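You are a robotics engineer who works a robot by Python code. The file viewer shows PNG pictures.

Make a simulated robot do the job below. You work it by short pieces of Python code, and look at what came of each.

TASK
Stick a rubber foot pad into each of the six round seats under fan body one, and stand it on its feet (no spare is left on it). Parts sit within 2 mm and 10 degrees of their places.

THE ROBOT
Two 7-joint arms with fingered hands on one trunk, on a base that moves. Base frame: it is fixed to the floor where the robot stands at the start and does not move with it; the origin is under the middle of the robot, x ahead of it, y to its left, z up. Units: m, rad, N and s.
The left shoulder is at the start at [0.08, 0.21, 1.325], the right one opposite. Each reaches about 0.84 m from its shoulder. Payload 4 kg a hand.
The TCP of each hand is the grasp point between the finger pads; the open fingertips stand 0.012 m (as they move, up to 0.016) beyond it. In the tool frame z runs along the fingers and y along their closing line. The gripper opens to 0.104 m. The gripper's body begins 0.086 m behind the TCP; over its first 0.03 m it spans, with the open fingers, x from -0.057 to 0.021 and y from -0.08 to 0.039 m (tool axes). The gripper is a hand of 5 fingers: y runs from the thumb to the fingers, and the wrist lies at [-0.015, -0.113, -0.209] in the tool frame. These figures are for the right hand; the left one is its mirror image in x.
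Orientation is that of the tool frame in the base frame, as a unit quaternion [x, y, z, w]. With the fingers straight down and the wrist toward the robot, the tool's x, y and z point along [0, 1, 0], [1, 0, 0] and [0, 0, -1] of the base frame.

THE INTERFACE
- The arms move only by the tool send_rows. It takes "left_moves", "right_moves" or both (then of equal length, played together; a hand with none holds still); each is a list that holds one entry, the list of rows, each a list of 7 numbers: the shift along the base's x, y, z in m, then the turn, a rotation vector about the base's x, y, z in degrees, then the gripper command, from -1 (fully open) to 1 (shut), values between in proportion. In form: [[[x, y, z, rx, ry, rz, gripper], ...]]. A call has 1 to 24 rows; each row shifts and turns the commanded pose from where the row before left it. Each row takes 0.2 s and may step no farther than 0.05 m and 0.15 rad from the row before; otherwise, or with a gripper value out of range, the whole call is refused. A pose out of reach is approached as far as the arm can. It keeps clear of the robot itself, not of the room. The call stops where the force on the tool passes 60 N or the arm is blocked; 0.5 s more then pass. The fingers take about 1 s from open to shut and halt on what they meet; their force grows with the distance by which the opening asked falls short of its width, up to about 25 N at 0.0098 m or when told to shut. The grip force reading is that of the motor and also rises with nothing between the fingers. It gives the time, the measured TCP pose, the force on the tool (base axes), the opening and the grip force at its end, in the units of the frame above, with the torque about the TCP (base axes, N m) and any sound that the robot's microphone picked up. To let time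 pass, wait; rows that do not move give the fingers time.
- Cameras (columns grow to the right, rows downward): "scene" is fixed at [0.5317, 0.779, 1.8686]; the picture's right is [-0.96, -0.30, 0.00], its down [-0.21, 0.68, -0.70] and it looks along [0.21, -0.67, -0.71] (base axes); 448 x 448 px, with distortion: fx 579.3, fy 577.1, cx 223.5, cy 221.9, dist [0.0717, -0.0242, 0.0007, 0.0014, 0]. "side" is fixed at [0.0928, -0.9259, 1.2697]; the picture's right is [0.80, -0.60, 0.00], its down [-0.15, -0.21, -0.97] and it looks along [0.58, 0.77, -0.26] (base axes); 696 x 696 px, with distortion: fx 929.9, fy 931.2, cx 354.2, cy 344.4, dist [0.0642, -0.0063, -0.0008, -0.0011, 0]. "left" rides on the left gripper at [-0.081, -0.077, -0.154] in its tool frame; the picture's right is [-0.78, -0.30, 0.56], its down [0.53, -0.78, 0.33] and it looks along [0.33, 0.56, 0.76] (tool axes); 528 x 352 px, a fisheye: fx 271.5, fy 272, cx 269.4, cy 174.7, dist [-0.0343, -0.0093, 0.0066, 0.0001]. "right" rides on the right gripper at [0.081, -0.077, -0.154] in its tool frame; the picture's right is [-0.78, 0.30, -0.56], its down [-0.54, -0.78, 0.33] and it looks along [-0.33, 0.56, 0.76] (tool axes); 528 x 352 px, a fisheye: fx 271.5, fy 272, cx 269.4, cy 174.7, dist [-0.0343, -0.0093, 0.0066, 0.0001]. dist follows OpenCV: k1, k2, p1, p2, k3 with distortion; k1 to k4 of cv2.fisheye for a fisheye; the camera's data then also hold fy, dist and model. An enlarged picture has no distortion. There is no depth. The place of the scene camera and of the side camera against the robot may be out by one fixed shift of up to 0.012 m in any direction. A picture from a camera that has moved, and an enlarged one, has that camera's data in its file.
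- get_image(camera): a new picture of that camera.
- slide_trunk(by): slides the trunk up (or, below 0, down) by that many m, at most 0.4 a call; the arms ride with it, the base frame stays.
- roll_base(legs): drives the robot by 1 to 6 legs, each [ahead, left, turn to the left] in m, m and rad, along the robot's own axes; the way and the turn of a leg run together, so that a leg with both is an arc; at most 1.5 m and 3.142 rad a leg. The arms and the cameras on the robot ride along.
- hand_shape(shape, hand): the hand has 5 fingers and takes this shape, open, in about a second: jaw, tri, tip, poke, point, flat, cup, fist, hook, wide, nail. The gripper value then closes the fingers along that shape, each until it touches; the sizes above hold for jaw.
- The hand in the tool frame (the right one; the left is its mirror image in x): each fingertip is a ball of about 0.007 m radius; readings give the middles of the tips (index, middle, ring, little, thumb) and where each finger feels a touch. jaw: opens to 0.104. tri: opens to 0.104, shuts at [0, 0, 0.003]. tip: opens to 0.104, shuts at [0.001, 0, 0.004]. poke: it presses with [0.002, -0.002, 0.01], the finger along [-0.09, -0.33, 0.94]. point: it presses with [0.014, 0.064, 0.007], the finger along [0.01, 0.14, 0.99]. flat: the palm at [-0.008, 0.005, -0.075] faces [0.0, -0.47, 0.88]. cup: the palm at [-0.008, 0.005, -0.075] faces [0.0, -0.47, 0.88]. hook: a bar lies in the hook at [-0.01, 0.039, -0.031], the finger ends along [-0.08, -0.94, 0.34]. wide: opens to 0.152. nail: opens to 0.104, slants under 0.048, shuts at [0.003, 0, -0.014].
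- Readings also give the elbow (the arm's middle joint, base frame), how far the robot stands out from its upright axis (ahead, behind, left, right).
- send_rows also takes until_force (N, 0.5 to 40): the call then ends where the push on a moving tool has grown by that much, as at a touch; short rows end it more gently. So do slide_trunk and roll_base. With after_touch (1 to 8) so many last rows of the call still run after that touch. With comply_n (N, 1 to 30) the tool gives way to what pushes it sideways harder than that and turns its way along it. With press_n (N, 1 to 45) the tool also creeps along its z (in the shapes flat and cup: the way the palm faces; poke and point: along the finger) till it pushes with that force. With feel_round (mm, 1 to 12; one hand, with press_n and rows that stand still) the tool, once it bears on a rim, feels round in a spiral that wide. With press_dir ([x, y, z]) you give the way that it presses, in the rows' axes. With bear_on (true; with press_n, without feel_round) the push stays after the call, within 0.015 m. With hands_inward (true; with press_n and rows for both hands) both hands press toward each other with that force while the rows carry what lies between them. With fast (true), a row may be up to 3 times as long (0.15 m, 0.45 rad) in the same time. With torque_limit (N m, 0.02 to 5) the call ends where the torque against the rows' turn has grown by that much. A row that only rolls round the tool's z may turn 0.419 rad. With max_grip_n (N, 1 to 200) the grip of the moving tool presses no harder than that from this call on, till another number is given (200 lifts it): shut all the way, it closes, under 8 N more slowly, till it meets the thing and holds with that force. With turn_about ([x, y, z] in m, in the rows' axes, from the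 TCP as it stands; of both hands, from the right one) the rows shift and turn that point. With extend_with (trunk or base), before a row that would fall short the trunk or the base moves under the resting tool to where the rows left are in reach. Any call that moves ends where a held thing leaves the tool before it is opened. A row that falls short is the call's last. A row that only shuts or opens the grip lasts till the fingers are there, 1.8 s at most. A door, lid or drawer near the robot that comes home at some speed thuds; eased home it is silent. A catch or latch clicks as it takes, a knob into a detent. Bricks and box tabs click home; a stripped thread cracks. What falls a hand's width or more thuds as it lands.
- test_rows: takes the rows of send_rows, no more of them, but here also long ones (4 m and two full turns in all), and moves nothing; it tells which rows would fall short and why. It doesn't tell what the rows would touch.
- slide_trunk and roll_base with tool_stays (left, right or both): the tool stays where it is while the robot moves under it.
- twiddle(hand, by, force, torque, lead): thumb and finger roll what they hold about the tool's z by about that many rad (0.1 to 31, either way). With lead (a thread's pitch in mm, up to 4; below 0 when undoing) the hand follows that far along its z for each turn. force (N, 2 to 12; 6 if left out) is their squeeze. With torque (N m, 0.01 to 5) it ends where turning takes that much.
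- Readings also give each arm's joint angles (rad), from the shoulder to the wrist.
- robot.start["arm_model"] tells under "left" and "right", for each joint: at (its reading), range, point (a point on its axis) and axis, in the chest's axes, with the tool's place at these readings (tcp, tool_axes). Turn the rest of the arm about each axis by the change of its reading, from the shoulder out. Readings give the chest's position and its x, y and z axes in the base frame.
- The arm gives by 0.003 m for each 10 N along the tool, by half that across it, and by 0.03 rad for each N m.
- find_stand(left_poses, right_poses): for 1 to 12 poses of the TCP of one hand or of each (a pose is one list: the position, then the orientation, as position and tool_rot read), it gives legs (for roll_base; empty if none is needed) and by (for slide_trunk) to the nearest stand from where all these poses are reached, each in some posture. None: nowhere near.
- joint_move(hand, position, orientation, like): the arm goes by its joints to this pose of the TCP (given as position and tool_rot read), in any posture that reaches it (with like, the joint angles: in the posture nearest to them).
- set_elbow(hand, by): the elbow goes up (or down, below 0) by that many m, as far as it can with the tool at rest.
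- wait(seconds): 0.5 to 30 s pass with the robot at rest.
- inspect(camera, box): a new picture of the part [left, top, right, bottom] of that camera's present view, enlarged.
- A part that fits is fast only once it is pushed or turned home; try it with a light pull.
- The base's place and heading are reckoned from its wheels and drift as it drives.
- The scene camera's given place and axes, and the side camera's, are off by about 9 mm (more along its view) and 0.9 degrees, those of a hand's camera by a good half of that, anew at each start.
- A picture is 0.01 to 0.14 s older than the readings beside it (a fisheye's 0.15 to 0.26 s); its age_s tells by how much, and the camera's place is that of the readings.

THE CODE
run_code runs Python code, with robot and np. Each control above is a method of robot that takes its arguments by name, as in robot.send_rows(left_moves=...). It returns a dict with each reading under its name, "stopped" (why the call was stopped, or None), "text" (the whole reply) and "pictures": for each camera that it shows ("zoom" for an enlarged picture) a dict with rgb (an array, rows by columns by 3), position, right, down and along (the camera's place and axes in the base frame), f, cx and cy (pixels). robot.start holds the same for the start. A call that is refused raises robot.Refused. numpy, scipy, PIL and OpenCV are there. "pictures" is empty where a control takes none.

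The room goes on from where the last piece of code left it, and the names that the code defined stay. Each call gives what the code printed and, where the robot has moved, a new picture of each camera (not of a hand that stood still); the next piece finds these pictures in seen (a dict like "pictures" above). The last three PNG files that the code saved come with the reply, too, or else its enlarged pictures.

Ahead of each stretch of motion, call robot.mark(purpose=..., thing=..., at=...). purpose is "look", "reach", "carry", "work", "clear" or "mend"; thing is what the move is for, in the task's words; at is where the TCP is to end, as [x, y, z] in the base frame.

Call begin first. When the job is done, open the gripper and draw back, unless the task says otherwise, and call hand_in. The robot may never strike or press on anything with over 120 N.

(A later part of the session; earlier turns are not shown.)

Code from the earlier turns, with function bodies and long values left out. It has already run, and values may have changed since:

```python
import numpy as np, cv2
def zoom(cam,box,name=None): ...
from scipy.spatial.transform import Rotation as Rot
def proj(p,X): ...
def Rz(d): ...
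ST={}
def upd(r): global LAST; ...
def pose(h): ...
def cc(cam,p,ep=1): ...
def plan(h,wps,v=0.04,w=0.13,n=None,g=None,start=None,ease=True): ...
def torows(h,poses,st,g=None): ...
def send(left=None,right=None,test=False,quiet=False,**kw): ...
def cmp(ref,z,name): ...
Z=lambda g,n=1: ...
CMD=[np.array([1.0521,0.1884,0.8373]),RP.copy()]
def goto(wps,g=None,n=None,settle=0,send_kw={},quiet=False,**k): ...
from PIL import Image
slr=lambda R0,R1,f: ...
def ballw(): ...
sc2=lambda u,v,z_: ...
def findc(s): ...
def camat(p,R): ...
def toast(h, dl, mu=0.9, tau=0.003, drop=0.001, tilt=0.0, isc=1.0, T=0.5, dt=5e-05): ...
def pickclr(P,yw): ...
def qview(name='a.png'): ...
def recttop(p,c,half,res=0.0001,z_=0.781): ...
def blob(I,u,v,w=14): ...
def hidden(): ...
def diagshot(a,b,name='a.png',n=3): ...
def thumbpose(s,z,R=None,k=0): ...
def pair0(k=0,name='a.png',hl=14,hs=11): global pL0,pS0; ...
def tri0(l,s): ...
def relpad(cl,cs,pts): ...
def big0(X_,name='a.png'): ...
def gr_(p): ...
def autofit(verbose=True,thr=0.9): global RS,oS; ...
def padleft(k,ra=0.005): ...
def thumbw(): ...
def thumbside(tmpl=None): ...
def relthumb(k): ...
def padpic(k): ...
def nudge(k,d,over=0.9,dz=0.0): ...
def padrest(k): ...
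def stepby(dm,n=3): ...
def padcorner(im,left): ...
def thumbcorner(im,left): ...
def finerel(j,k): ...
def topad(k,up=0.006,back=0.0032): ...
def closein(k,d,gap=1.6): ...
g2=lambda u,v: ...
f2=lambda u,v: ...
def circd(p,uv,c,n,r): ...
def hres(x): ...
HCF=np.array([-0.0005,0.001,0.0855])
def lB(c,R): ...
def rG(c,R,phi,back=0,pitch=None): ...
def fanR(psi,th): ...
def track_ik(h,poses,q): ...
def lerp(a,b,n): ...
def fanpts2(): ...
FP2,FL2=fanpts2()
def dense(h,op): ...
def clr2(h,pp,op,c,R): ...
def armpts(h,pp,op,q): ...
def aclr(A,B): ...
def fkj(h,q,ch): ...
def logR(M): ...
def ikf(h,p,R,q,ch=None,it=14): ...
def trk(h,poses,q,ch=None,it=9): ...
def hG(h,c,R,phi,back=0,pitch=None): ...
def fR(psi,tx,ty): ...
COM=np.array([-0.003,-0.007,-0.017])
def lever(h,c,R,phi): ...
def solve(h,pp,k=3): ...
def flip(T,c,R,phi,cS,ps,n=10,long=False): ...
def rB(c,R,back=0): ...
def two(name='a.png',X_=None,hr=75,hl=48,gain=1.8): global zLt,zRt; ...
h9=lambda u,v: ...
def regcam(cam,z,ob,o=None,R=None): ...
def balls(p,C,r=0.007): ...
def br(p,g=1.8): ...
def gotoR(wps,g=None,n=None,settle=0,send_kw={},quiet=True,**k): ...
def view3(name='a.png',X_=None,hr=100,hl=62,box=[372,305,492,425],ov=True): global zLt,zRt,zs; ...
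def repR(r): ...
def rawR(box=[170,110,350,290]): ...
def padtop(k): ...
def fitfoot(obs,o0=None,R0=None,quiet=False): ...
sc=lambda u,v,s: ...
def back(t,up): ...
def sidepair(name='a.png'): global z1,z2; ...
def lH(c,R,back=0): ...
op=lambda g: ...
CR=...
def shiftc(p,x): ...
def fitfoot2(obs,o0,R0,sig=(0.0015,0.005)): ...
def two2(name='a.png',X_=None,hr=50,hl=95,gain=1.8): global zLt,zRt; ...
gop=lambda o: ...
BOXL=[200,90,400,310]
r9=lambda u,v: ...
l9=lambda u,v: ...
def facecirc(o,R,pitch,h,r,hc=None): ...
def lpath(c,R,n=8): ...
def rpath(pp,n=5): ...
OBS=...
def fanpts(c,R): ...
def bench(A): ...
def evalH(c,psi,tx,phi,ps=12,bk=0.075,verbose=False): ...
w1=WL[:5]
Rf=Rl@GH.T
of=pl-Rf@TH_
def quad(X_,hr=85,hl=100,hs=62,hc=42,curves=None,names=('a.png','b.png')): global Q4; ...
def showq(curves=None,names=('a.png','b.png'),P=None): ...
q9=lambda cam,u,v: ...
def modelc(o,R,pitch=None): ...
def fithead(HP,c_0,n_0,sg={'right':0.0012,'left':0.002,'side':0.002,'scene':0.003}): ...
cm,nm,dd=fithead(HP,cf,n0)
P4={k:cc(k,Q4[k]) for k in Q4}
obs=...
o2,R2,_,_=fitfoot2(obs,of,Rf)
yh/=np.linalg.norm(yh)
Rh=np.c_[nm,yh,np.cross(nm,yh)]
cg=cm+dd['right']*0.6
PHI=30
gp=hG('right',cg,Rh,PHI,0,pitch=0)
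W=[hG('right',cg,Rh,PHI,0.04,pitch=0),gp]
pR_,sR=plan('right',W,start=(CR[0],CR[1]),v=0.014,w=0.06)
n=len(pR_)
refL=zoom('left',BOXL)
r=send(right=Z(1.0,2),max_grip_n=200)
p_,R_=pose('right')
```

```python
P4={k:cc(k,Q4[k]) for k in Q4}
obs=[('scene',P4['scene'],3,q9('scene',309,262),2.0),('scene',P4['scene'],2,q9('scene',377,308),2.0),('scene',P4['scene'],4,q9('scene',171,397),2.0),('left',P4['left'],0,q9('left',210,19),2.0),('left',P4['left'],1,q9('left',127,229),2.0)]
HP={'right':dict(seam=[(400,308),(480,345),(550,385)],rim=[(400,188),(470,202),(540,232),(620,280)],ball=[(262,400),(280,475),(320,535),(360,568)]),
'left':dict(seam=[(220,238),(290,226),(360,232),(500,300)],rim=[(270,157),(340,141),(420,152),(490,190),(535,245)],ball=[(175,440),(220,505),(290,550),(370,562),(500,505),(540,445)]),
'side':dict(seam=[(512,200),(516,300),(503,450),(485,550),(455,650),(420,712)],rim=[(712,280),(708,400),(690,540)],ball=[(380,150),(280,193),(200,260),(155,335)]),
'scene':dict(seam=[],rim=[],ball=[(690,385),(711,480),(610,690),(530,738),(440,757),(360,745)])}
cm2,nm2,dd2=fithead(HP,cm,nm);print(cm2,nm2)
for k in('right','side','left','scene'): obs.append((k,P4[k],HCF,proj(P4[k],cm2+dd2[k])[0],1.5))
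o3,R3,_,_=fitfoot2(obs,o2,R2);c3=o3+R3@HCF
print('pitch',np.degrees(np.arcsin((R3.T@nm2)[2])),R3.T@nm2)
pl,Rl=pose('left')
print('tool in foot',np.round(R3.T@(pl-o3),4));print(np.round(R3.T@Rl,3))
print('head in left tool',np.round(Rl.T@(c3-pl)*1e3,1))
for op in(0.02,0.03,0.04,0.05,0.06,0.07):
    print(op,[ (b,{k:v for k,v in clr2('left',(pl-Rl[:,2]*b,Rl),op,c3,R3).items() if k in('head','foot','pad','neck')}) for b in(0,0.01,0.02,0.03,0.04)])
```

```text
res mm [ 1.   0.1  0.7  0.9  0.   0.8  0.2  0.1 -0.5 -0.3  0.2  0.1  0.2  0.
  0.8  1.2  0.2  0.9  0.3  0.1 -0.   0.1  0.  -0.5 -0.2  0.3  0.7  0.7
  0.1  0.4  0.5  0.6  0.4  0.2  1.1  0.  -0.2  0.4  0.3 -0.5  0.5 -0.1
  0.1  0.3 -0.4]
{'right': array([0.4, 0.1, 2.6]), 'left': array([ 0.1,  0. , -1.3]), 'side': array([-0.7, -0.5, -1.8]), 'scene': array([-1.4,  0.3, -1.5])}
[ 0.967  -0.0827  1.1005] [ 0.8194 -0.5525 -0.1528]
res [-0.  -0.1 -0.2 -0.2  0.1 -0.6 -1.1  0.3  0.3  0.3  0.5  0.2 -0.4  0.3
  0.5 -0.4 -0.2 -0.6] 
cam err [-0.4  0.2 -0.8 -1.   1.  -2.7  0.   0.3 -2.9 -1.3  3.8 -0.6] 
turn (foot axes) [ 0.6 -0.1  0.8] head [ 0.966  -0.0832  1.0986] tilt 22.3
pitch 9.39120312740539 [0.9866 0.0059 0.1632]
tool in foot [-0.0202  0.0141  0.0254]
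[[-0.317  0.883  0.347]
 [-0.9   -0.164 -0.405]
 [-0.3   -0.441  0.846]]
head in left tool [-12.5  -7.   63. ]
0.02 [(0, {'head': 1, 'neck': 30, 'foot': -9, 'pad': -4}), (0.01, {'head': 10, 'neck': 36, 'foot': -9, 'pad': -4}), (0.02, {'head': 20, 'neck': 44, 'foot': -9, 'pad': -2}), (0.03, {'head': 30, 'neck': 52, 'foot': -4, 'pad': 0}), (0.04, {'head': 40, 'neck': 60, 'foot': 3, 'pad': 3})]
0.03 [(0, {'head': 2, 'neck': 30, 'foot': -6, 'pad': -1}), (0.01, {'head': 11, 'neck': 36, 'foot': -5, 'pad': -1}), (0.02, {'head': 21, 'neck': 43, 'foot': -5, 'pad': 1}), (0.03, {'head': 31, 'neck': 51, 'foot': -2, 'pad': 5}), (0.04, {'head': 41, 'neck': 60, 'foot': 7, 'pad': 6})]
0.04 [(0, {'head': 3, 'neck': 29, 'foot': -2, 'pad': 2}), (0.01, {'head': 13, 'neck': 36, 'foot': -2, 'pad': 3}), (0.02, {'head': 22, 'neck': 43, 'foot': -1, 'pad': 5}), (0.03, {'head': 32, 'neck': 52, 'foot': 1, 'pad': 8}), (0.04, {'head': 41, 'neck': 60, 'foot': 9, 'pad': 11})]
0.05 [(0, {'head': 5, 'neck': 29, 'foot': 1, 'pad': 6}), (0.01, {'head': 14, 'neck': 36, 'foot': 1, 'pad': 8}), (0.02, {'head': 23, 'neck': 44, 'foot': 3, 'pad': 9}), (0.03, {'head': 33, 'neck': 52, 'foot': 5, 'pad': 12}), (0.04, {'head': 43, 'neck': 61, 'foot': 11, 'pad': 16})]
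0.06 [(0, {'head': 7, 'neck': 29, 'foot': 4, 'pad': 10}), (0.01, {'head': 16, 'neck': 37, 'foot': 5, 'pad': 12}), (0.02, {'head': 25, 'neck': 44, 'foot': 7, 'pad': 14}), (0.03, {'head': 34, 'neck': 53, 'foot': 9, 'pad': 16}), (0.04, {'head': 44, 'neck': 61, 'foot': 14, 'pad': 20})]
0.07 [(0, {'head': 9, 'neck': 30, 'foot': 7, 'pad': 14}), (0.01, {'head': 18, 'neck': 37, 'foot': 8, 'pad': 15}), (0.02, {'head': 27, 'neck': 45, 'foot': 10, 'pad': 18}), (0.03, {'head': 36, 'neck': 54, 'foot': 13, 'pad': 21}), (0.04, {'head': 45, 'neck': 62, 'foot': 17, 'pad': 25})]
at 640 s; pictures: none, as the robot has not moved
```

```python
BOXR=[130,110,380,352]
BOXR=[128,112,368,352]
refR=zoom('right',BOXR)
robot.mark(purpose='clear',thing='fan body one',at=[float(x) for x in CMD[0]-CMD[1][:,2]*0.09])
r=send(left=Z(gop(0.068),1))
print(r['text'][:600]);repR(r)
cmp(refR,zoom('right',BOXR),'c.png')
```

```text
t 641.9 stopped None
  left [0.9544, -0.0654, 1.1589] F [-1.0, 0.1, -0.2] T [0.0, -0.03, -0.02] open 0.0673 grip 0.1 q [-0.742, 0.698, 0.051, 1.801, -0.408, -1.541, 0.325]
  right_touch [[0.0053, 0.0423, 0.0053], [-0.0115, 0.0432, 0.0055], [-0.0277, 0.0398, 0.0008], None, [-0.0004, -0.0443, 0.0046]]
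clock: 641.9
left_position: [0.9544, -0.0654, 1.1589]
left_tool_rot: [0.759, 0.627, 0.087, 0.154]
left_wrist_force: [-1.0, 0.1, -0.2]
left_mean force: [0.52, 0.43, -0.43]
left_ft_torque: [0.0, -0.03, -0.02]
left_opening: 0.0673
left_grip_force: 0.1
left_shape: wide
left_fingertips: [[-0.0062, 0.0413, 0.0045], [0.0117, 0.0417, 0.004], [0.0269, 0.0425, 0.0004], [0.0412, 0.0425, -0.0119], [-0.0001, -0.0417, 0.002]]
left_joint angles: [-0.742, 0.698, 0.051, 1.801, -0.408, -1.541, 0.325]
left_elbow: [0.6523, 0.0964, 1.0633]
right_position: [0.9489, -0.099, 1.0908]
right_tool_rot: [0.389, 0.217, 0.7
None F [-0.1 -0.2  0.2] T tool [ 0.02 -0.11 -0.01] open 0.0834 grip 24.7
 touch (tool) [[0.0053, 0.0423, 0.0053], [-0.0115, 0.0432, 0.0055], [-0.0277, 0.0398, 0.0008], None, [-0.0004, -0.0443, 0.0046]]
 tips [[5.0, 45.9, 3.7], [-12.7, 46.8, 4.7], [-27.7, 44.9, -0.1], [-41.9, 44.8, -12.7], [0.0, -49.6, 3.8]]
at 642 s; pictures: scene, left, side, c.png
```

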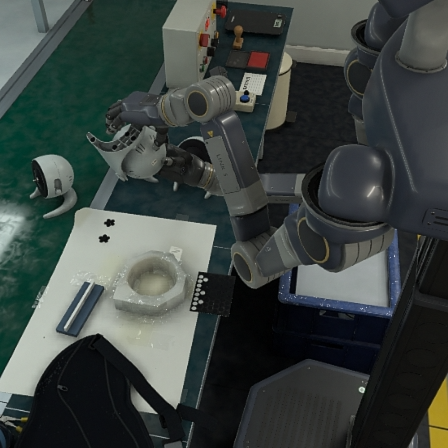

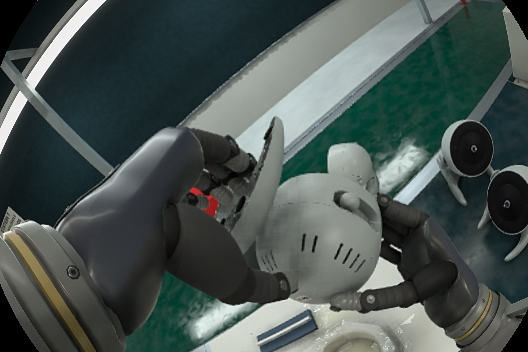

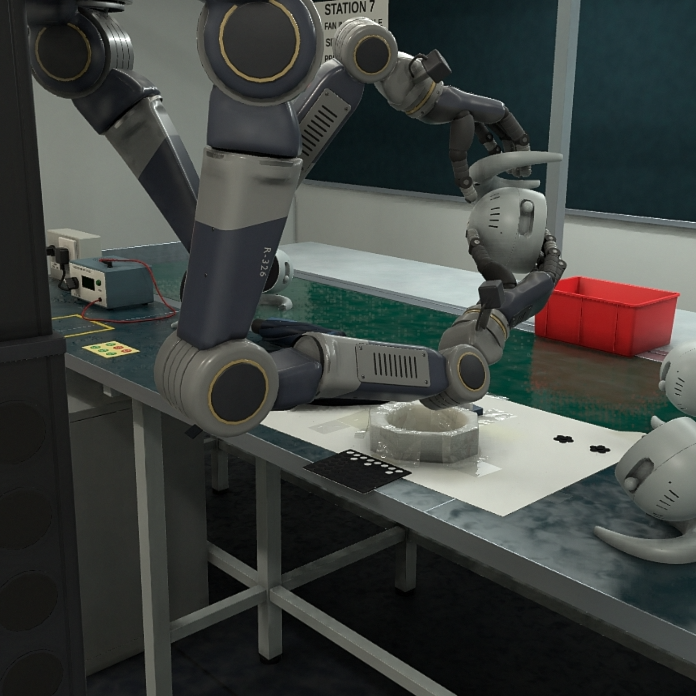

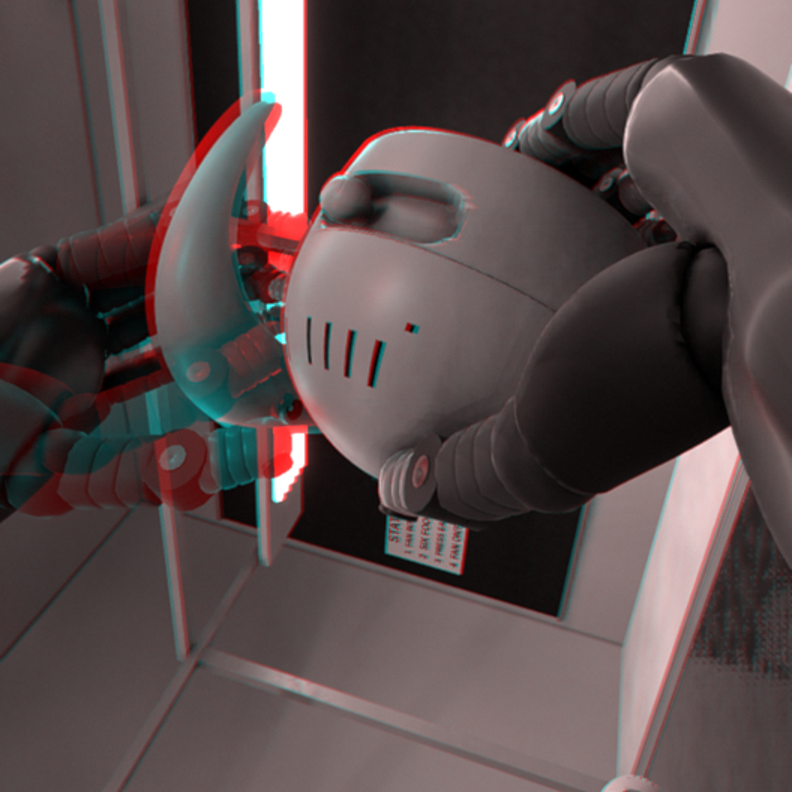

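```python
z_a=zoom('right',BOXR)
r=upd(robot.wait(seconds=1.0));z_b=zoom('right',BOXR)
repR(r);print(r['left_mean force'],r.get('left_touch'))
cmp(z_a,z_b,'c.png')
quad(c3+R3@[0,0,-0.04],hr=120,hl=120,hs=70,hc=45,curves=None)
```

```text
None F [ 0.2 -0.3  0.1] T tool [ 0.01 -0.08 -0.01] open 0.0834 grip 25.1
 touch (tool) [[0.0052, 0.0421, 0.0052], [-0.011, 0.0429, 0.0055], [-0.0282, 0.0395, 0.0014], None, [0.0003, -0.0437, 0.0036]]
 tips [[5.0, 45.9, 3.7], [-12.7, 46.8, 4.7], [-27.7, 44.9, -0.1], [-41.9, 44.8, -12.7], [0.0, -49.6, 3.8]]
[-0.06, 0.04, 0.03] None
at 643 s; pictures: scene, side, c.png, a.png, b.png
```

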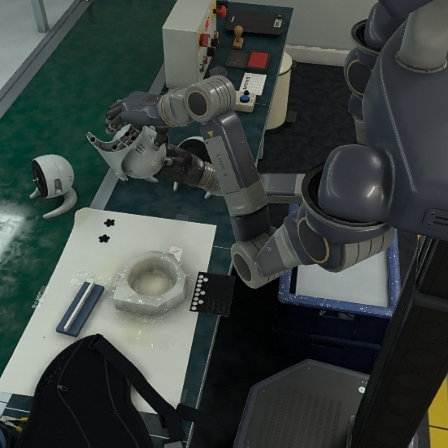

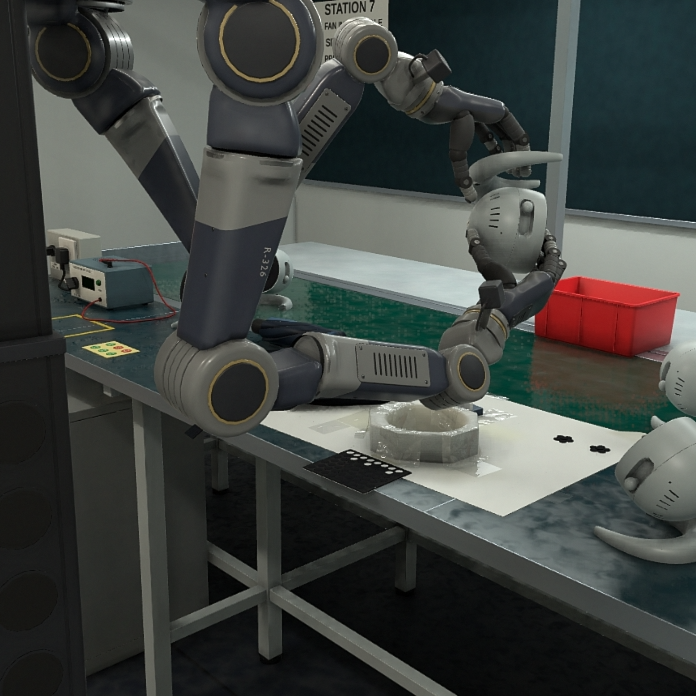

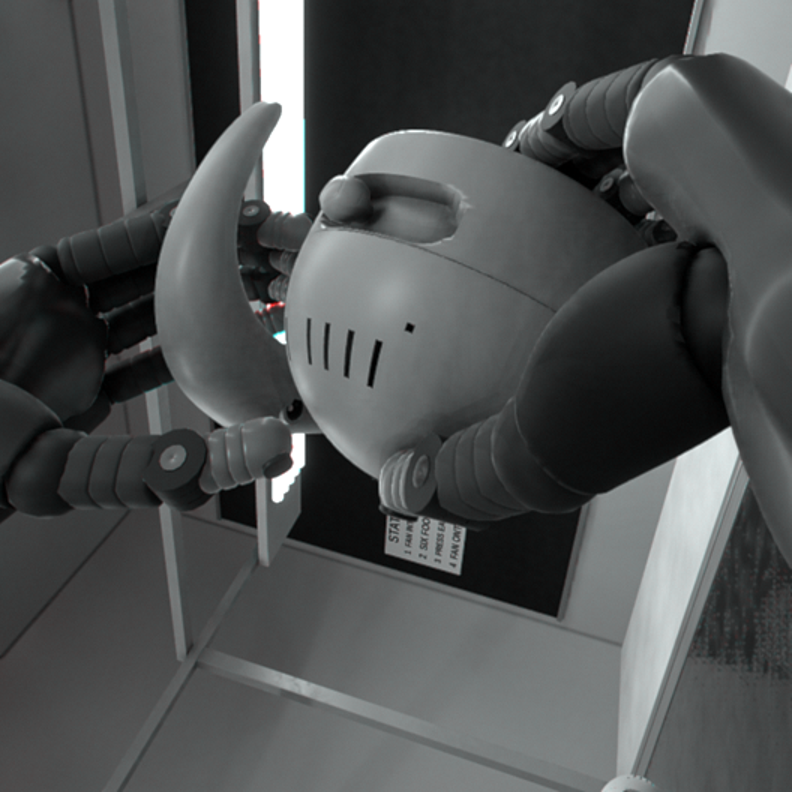

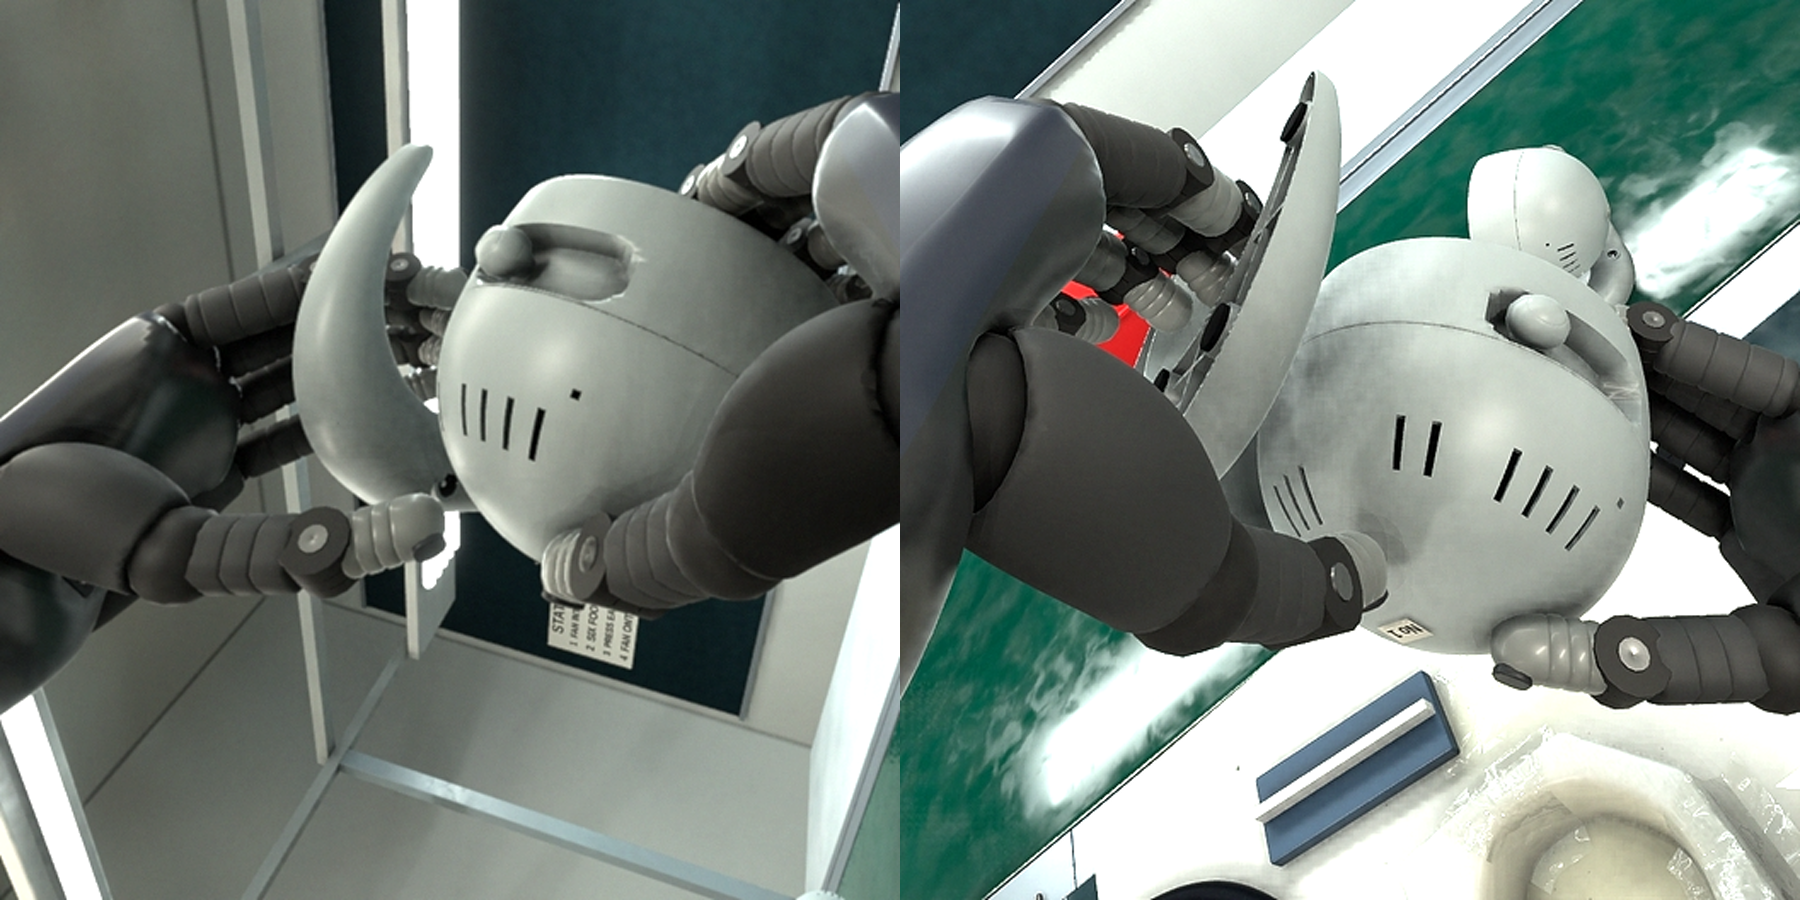

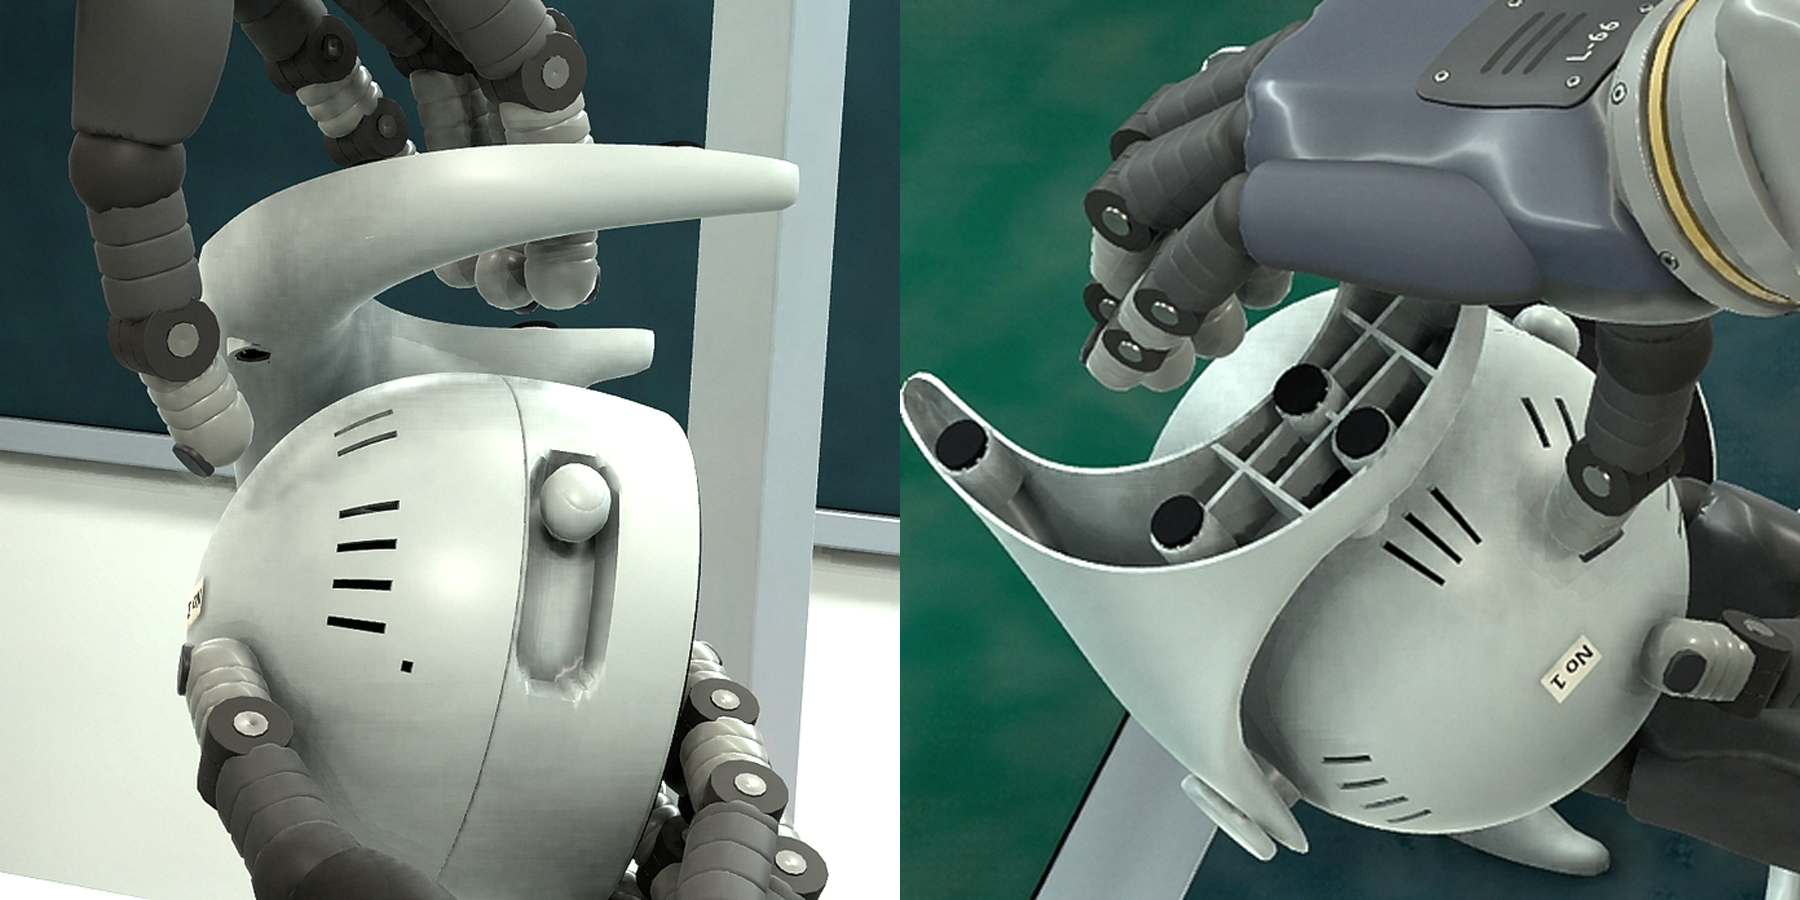

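```python
P4={k:cc(k,Q4[k]) for k in Q4}
obs=[('scene',P4['scene'],3,q9('scene',401,388),2.0),('scene',P4['scene'],2,q9('scene',462,431),2.0),('scene',P4['scene'],4,q9('scene',277,520),2.0),('scene',P4['scene'],5,q9('scene',61,443),2.0),('left',P4['left'],0,q9('left',394,122),2.0),('left',P4['left'],1,q9('left',315,327),2.0)]
HP={'right':dict(seam=[(560,293),(640,324),(720,365)],rim=[(580,175),(650,188),(720,213),(800,262)],ball=[(440,400),(458,465),(495,520),(535,555)]),
'left':dict(seam=[(430,328),(490,321),(560,333),(700,395)],rim=[(470,252),(540,237),(610,246),(680,280),(725,330)],ball=[(357,470),(370,525),(520,645),(580,653),(700,595),(738,535)]),
'side':dict(seam=[(518,410),(526,500),(518,620),(500,720),(475,820),(455,870)],rim=[(699,500),(699,580),(690,680)],ball=[(400,377),(300,422),(240,480),(200,555)]),
'scene':dict(seam=[],rim=[],ball=[(782,520),(789,590),(690,775),(620,818),(520,834),(450,826)])}
cm3,nm3,dd3=fithead(HP,cm2,nm2);print(cm3,nm3)
for k in('right','side','left','scene'): obs.append((k,P4[k],HCF,proj(P4[k],cm3+dd3[k])[0],1.5))
o4,R4,_,_=fitfoot2(obs,o3,R3);c4=o4+R4@HCF
print('pitch',np.degrees(np.arcsin((R4.T@nm3)[2])),R4.T@nm3)
pr,Rr=pose('right')
FR=Rr.T@R4;FC=Rr.T@(c4-pr);print('head in tool',FC*1e3)
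def rH(c,R,back=0): Rt=R@FR.T;return np.array(c)-Rt@FC-Rt[:,2]*back,Rt
pl,Rl=pose('left')
print([ (b,{k:v for k,v in clr2('left',(pl-Rl[:,2]*b,Rl),0.068,c4,R4).items() if k in('head','foot','pad')}) for b in(0,0.01,0.02,0.03,0.04,0.06)])
# bench map
def topmap(name,cam='scene',x=(0.76,1.2),y=(-0.42,0.16),ppm=2000,extra=None):
    p=cc(cam,robot.get_image(camera=cam)['pictures'][cam]);xs=np.arange(x[1],x[0],-1/ppm);ys=np.arange(y[1],y[0],-1/ppm);Y,X=np.meshgrid(ys,xs)
    uv=proj(p,np.c_[X.ravel(),Y.ravel(),np.full(X.size,0.781)]).astype(np.float32)
    im=cv2.remap(br(p)['rgb'],uv[:,0].reshape(X.shape),uv[:,1].reshape(X.shape),cv2.INTER_CUBIC).copy()
    for gx in np.arange(0.8,1.2,0.05):
        for gy in np.arange(-0.4,0.16,0.05): cv2.circle(im,(int((y[1]-gy)*ppm),int((x[1]-gx)*ppm)),2,(255,0,0),-1)
    for q in (extra if extra is not None else []): cv2.circle(im,(int((y[1]-q[1])*ppm),int((x[1]-q[0])*ppm)),2,(0,0,255),-1)
    Image.fromarray(im).save(name)
cS=np.array([0.99,-0.135,0.868]);fp=fanpts(cS,Rz(12))
topmap('a.png',extra=fp[FL2=='foot'])
Image.fromarray(br(robot.start['pictures']['scene'])['rgb']).resize((896,896)).save('b.png')
```

```text
res mm [ 0.6  0.4  1.2  0.8  0.1  0.1  0.3  0.2 -0.3 -0.5 -0.1  0.5  0.2  0.9
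  0.3  1.5  0.1  0.6  0.2  0.5  0.   0.4 -1.2 -0.2  0.3  0.6  0.6  0.4
  0.1  0.2  0.3  0.5  0.4  0.6  1.1 -0.3  0.3  0.6  0.7  0.   0.4 -0.5
  0.  -0.1  0.6]
{'right': array([ 1.3, -0.1,  1. ]), 'left': array([-0.9,  0.5, -0.8]), 'side': array([-1.3, -0.8, -0.7]), 'scene': array([-1.5,  1.5, -1.6])}
[ 0.9673 -0.0827  1.0987] [ 0.8206 -0.5564 -0.1307]
res [-0.2 -0.1  0.5 -0.4  0.2 -0.3 -1.2 -0.6 -1.6  0.5 -0.3 -0.   0.3  0.3
 -0.7  1.6  1.4 -0.4 -0.3 -1.8] 
cam err [-0.1  0.6  0.3 -0.2 -0.  -3.2 -0.4  0.8 -1.4 -2.6  2.1 -0.4] 
turn (foot axes) [-3.2  0.3 -1. ] head [ 0.9666 -0.0826  1.0972] tilt 25.5
pitch 8.611112394941058 [0.9884 0.0255 0.1497]
head in tool [-8.0575  8.5224 22.0291]
[(0, {'head': 9, 'foot': 1, 'pad': 12}), (0.01, {'head': 18, 'foot': 3, 'pad': 14}), (0.02, {'head': 27, 'foot': 5, 'pad': 17}), (0.03, {'head': 36, 'foot': 8, 'pad': 19}), (0.04, {'head': 46, 'foot': 14, 'pad': 22}), (0.06, {'head': 65, 'foot': 30, 'pad': 32})]
at 643 s; pictures: a.png, b.png
```

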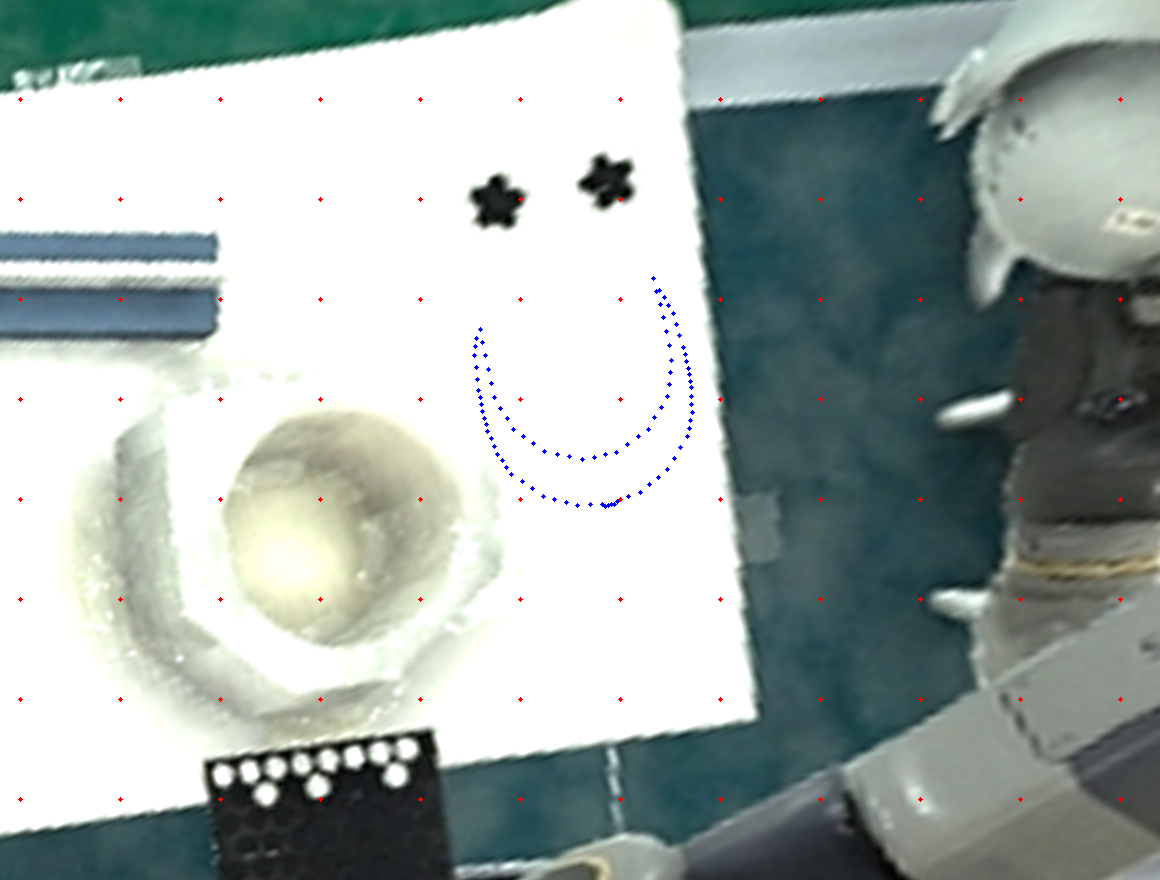

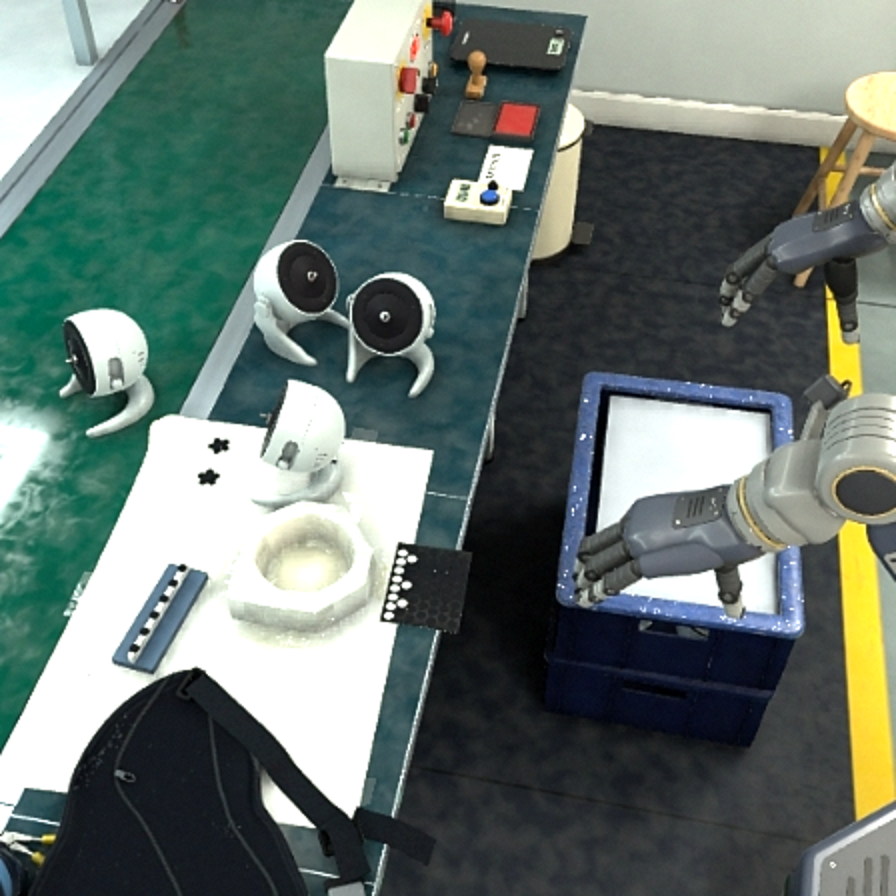

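```python
cS=np.array([0.985,-0.13,0.868]);PS=12
for op in(0.068,0.08):
    Hn=dense('left',op);B=c4+FP2[:,:3]@R4.T
    for sh in([0,0,0],[0.004,0,0],[-0.004,0,0],[0,0.004,0],[0,-0.004,0]):
        o_=[]
        for b in(0,0.01,0.02,0.03):
            A=pl+Rl@np.array(sh)-Rl[:,2]*b+Hn[:,:3]@Rl.T;D=np.linalg.norm(A[:,None]-B[None],axis=2)-Hn[:,3,None]-FP2[None,:,3];i,j=np.unravel_index(D.argmin(),D.shape);o_.append((round(D.min()*1e3),np.round(Hn[i,:3]*1e3).astype(int).tolist()))
        print(op,sh,o_)
qL=np.array(ST['left_joint angles']);qR=np.array(ST['right_joint angles']);chest=np.array(ST['chest position'])
F,aF=flip('right',c4,R4,PHI,cS,PS,10);print(aF)
PP=[rH(a,b) for a,b in F]+[rH(cS,Rz(PS),0.07)]
wr,mr,elr,QR=trk('right',PP,qR);print(wr,mr,elr)
for (a,b),pp,q in zip(F,PP,QR):
    A=armpts('right',pp,0.09,q);com=a+b@COM
    print(np.round(a,3),'down',np.round(-b[:,2],2),'Ttool',np.round(pp[1].T@np.cross(com-pp[0],[0,0,-3.1]),3),'obs',round(aclr(A,OBS),3),round(bench(A),3),'fan',round(aclr(fanpts(a,b),OBS),3),round(bench(fanpts(a,b)),3),np.round(q,2))
print('now T',np.round(Rr.T@np.cross(c4+R4@COM-pr,[0,0,-3.1]),3))
```

```text
0.068 [0, 0, 0] [(1, [-6, 37, -20]), (3, [-6, 38, -13]), (5, [-6, 40, -2]), (8, [-6, 41, 3])]
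0.068 [0.004, 0, 0] [(3, [-6, 37, -20]), (5, [-6, 38, -13]), (7, [-6, 40, -2]), (10, [-6, 41, 3])]
0.068 [-0.004, 0, 0] [(-1, [-6, 37, -20]), (0, [-6, 39, -8]), (2, [-6, 40, -2]), (5, [-6, 41, 3])]
0.068 [0, 0.004, 0] [(4, [-6, 37, -20]), (5, [-6, 38, -13]), (7, [-6, 40, -2]), (10, [-6, 41, 3])]
0.068 [0, -0.004, 0] [(-2, [-6, 37, -20]), (0, [-6, 38, -13]), (2, [-6, 40, -2]), (5, [-6, 41, 3])]
0.08 [0, 0, 0] [(4, [-6, 41, -20]), (6, [-6, 42, -13]), (8, [-6, 45, -2]), (11, [-6, 47, 3])]
0.08 [0.004, 0, 0] [(7, [-6, 41, -20]), (9, [-6, 42, -13]), (11, [-6, 45, -2]), (14, [-6, 47, 3])]
0.08 [-0.004, 0, 0] [(1, [-6, 41, -20]), (3, [-6, 42, -13]), (5, [-6, 45, -2]), (9, [-6, 47, 3])]
0.08 [0, 0.004, 0] [(7, [-6, 41, -20]), (8, [-6, 42, -13]), (11, [-6, 45, -2]), (13, [-6, 47, 3])]
0.08 [0, -0.004, 0] [(2, [-6, 41, -20]), (3, [-6, 42, -13]), (6, [-6, 45, -2]), (9, [-6, 47, 3])]
156.30526966221413
4.1422173505225954e-11 0.5029556602330907 0.1841155960881284
[ 0.968 -0.087  1.095] down [0.24 0.6  0.76] Ttool [-0.003 -0.124  0.017] obs 0.13 0.157 fan 0.216 0.259 [ 0.59 -0.1  -0.44  1.55  2.16 -0.74 -0.34]
[ 0.97  -0.092  1.09 ] down [0.25 0.79 0.56] Ttool [ 0.01  -0.126  0.02 ] obs 0.14 0.201 fan 0.205 0.246 [ 0.57 -0.07 -0.34  1.68  1.73 -0.78 -0.1 ]
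[ 0.972 -0.097  1.081] down [0.25 0.91 0.32] Ttool [ 0.022 -0.12   0.021] obs 0.164 0.225 fan 0.196 0.233 [ 0.57 -0.01 -0.31  1.78  1.36 -0.86  0.08]
[ 0.974 -0.102  1.069] down [0.23 0.97 0.06] Ttool [ 0.032 -0.104  0.02 ] obs 0.185 0.253 fan 0.181 0.22 [ 0.55  0.07 -0.32  1.86  1.06 -0.97  0.19]
[ 0.976 -0.106  1.052] down [ 0.21  0.96 -0.21] Ttool [ 0.038 -0.081  0.018] obs 0.184 0.269 fan 0.151 0.192 [ 0.52  0.15 -0.36  1.91  0.78 -1.08  0.26]
[ 0.978 -0.111  1.033] down [ 0.17  0.87 -0.47] Ttool [ 0.041 -0.052  0.014] obs 0.179 0.251 fan 0.126 0.16 [ 0.47  0.23 -0.43  1.92  0.52 -1.18  0.3 ]
[ 0.979 -0.116  1.009] down [ 0.13  0.72 -0.69] Ttool [ 0.041 -0.02   0.009] obs 0.172 0.23 fan 0.101 0.132 [ 0.4   0.3  -0.52  1.9   0.27 -1.27  0.31]
[ 0.981 -0.121  0.983] down [ 0.09  0.51 -0.86] Ttool [0.036 0.014 0.004] obs 0.164 0.205 fan 0.082 0.102 [ 0.32  0.35 -0.61  1.83  0.03 -1.34  0.32]
[ 0.983 -0.125  0.952] down [ 0.04  0.27 -0.96] Ttool [ 0.028  0.047 -0.002] obs 0.148 0.175 fan 0.056 0.075 [ 0.23  0.39 -0.7   1.71 -0.19 -1.39  0.32]
[ 0.985 -0.13   0.918] down [-0. -0. -1.] Ttool [ 0.018  0.076 -0.008] obs 0.119 0.14 fan 0.032 0.05 [ 0.12  0.43 -0.77  1.52 -0.39 -1.43  0.34]
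[ 0.985 -0.13   0.868] down [-0. -0. -1.] Ttool [ 0.018  0.076 -0.008] obs 0.08 0.09 fan 0.021 -0.0 [ 0.12  0.37 -0.77  1.41 -0.44 -1.29  0.41]
now T [-0.017 -0.112  0.013]
at 643 s; pictures: none, as the robot has not moved
```

```python
pc,Rc=CMD
Rpark=w1[-1][1];ppark=np.array([0.90,0.17,1.12])
WL=[(pc+Rc@[0.004,0.003,-0.02],Rc),(pc+Rc@[0.005,0.003,-0.07],Rc),(np.array([0.915,0.04,1.23]),slr(Rc,Rpark,0.35)),(ppark,Rpark)]
pL_,sL=plan('left',WL,start=(CMD[0],CMD[1]),v=0.032,w=0.12);print(len(pL_))
# right: start from the commanded pose, keep the sag offset
WR_=PP[:4]
pR_,sR=plan('right',WR_,start=(CR[0],CR[1]),v=0.03,w=0.1);print(len(pR_))
N=max(len(pL_),6+len(pR_));k0=N-len(pR_)
pL2=pL_+[pL_[-1]]*(N-len(pL_));pR2=[(CR[0],CR[1])]*k0+pR_
wl,ml,ell,QL=trk('left',pL2,qL);wr,mr,elr,QR2=trk('right',pR2,qR);print(N,k0,wl,ml,ell,wr,mr)
for a,b,q1,q2 in zip(pL2,pR2,QL,QR2):
    Rf=b[1]@FR;cf=b[0]+b[1]@FC;A=armpts('left',a,0.075,q1)
    print(np.round(a[0],3),round(aclr(fanpts(cf,Rf),A),3),round(aclr(armpts('right',b,0.085,q2),A),3),np.round(q1,2))
rowsL=torows('left',pL2,sL,gop(0.078));rowsR=torows('right',pR2,sR,1.0)
cp=ppark+Rpark@[-0.081,-0.077,-0.154];d=cS-cp;print('angle off left cam axis',np.degrees(np.arccos((Rpark@[0.33,0.56,0.76])@d/np.linalg.norm(d))),cp)
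send(left=rowsL,right=rowsR,test=True)
```

```text
12
12
18 6 3.353286860072338e-12 0.18886148614147058 0.1455274496277167 4.898383993497882e-10 0.22520013333349231
[ 0.952 -0.06   1.175] 0.01 0.051 [-0.4   0.78 -0.37  1.8  -0.19 -1.65  0.51]
[ 0.944 -0.056  1.206] 0.025 0.081 [-0.23  0.93 -0.59  1.82 -0.02 -1.76  0.65]
[ 0.932 -0.047  1.226] 0.043 0.104 [-0.13  1.02 -0.68  1.88  0.12 -1.82  0.7 ]
[ 0.924 -0.017  1.229] 0.052 0.121 [ 0.03  1.   -0.7   1.99  0.26 -1.78  0.63]
[0.919 0.015 1.23 ] 0.063 0.142 [ 0.2   0.98 -0.72  2.08  0.42 -1.72  0.57]
[0.914 0.046 1.23 ] 0.076 0.166 [ 0.4   0.97 -0.75  2.14  0.61 -1.62  0.48]
[0.91  0.076 1.222] 0.088 0.177 [ 0.61  0.93 -0.79  2.17  0.8  -1.49  0.31]
[0.906 0.102 1.205] 0.098 0.183 [ 0.8   0.85 -0.84  2.16  0.97 -1.38  0.1 ]
[0.903 0.125 1.183] 0.108 0.189 [ 0.96  0.77 -0.89  2.13  1.12 -1.31 -0.15]
[0.901 0.145 1.159] 0.118 0.196 [ 1.08  0.68 -0.93  2.08  1.24 -1.3  -0.4 ]
[0.9   0.163 1.132] 0.128 0.205 [ 1.16  0.61 -0.95  2.    1.34 -1.32 -0.63]
[0.9  0.17 1.12] 0.133 0.211 [ 1.19  0.58 -0.95  1.97  1.38 -1.34 -0.73]
[0.9  0.17 1.12] 0.133 0.214 [ 1.19  0.58 -0.95  1.97  1.38 -1.34 -0.73]
[0.9  0.17 1.12] 0.134 0.217 [ 1.18  0.58 -0.95  1.97  1.37 -1.34 -0.73]
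[0.9  0.17 1.12] 0.138 0.219 [ 1.18  0.58 -0.94  1.97  1.37 -1.34 -0.73]
[0.9  0.17 1.12] 0.142 0.222 [ 1.18  0.58 -0.94  1.97  1.37 -1.34 -0.73]
[0.9  0.17 1.12] 0.144 0.225 [ 1.18  0.58 -0.94  1.97  1.37 -1.34 -0.73]
[0.9  0.17 1.12] 0.145 0.226 [ 1.18  0.57 -0.94  1.97  1.37 -1.35 -0.73]
angle off left cam axis 27.18748267042757 [0.7455 0.2343 1.2105]
every row is in reach
left fingertips at the last pose, as now bent (base frame): [[0.916, 0.135, 1.136], [0.93, 0.145, 1.138], [0.942, 0.155, 1.143], [0.951, 0.168, 1.156], [0.881, 0.2, 1.097]]
right fingertips at the last pose, as now bent (base frame): [[1.003, -0.122, 1.095], [1.005, -0.129, 1.08], [1.003, -0.139, 1.066], [0.999, -0.156, 1.059], [0.913, -0.099, 1.072]]
at 643 s; pictures: scene, side
```

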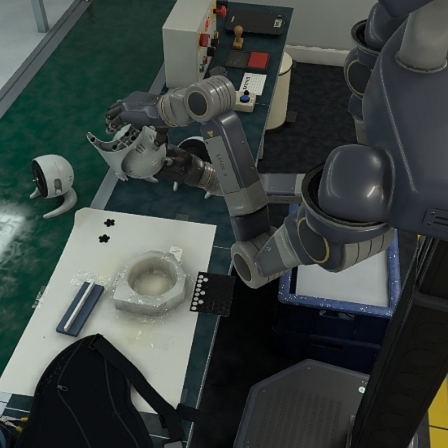

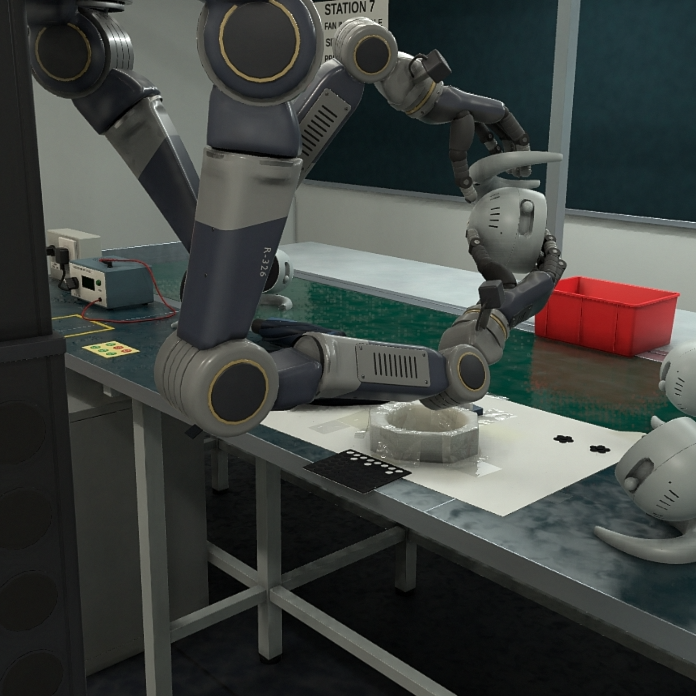

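```python
r=goto(WL[:2],g=gop(0.078),v=0.025,quiet=True)
print(r['stopped'],r['left_wrist_force'],r.get('left_touch'),r['right_touch'],r['right_opening'])
z_c=zoom('right',BOXR);cmp(z_b,z_c,'c.png')
ok=(not r['stopped']) and not r.get('left_touch') and abs(r['right_opening']-0.0834)<0.002
if ok:
    pL_,sL=plan('left',WL[2:],start=(CMD[0],CMD[1]),v=0.034,w=0.12)
    N=max(len(pL_),2+len(pR_));k0=N-len(pR_)
    pL2=pL_+[pL_[-1]]*(N-len(pL_));pR2=[(CR[0],CR[1])]*k0+pR_
    cl=[round(aclr(fanpts(b[0]+b[1]@FC,b[1]@FR),armpts('left',a,0.078,qL)),3) for a,b in zip(pL2,pR2)];print(N,cl)
    assert min(cl)>0.03
    robot.mark(purpose='carry',thing='fan body one',at=[float(x) for x in rH(cS,Rz(PS))[0]])
    r=send(left=torows('left',pL2,sL,gop(0.078)),right=torows('right',pR2,sR,1.0))
    if not r['stopped']: CMD[0],CMD[1]=WL[-1];CR[0],CR[1]=WR_[-1]
    repR(r);cmp(z_c,zoom('right',BOXR),'c.png')
    pr,Rr=pose('right');Rf=Rr@FR;cf=pr+Rr@FC;of=cf-Rf@HCF
    quad(of+Rf@[0.005,0,0.0],hr=100,hl=75,hs=70,hc=45)
```

```text
None [0.3, 0.2, -0.8] None [[0.0053, 0.0417, 0.0055], [-0.0115, 0.0425, 0.0058], [-0.0271, 0.0402, 0.0015], None, [-0.0005, -0.0437, 0.0041]] 0.0819
14 [np.float64(0.047), np.float64(0.058), np.float64(0.068), np.float64(0.082), np.float64(0.093), np.float64(0.102), np.float64(0.11), np.float64(0.118), np.float64(0.127), np.float64(0.133), np.float64(0.137), np.float64(0.142), np.float64(0.143), np.float64(0.144)]
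t 647.2 stopped stopped in row 14 (right hand): the held thing left the tool; the commanded pose is now the measured one
  left [0.8983, 0.1717, 1.1211] F [-0.8, -0.1, 0.2] T [0.03, -0.02, 0.0] open 0.0775 grip 0.1 q [-0.086, 0.449, 0.621, 1.986, 0.951, -1.902, -0.958]
  right [0.9566, -0.1154, 1.0886] F [-1.1, 0.2, -0.5] T [0.01, 0.04, 0.03] open 0.0225 grip 0.0 q [0.576, 0.03, -0.316, 1.829, 1.21, -0.923, 0.15]
stopped in row 14 (right hand): the held thing left the tool; the commanded pose is now the measured one F [-1.1  0.2 -0.5] T tool [0.04 0.   0.03] open 0.0225 grip 0.0
 touch (tool) None
 tips [[6.7, 16.6, 3.2], [-11.6, 22.2, 4.7], [-26.9, 31.4, 0.3], [-42.4, 36.0, -11.8], [0.1, -15.3, 3.4]]
at 648 s; pictures: scene, right, left, side, c.png, a.png, b.png
```

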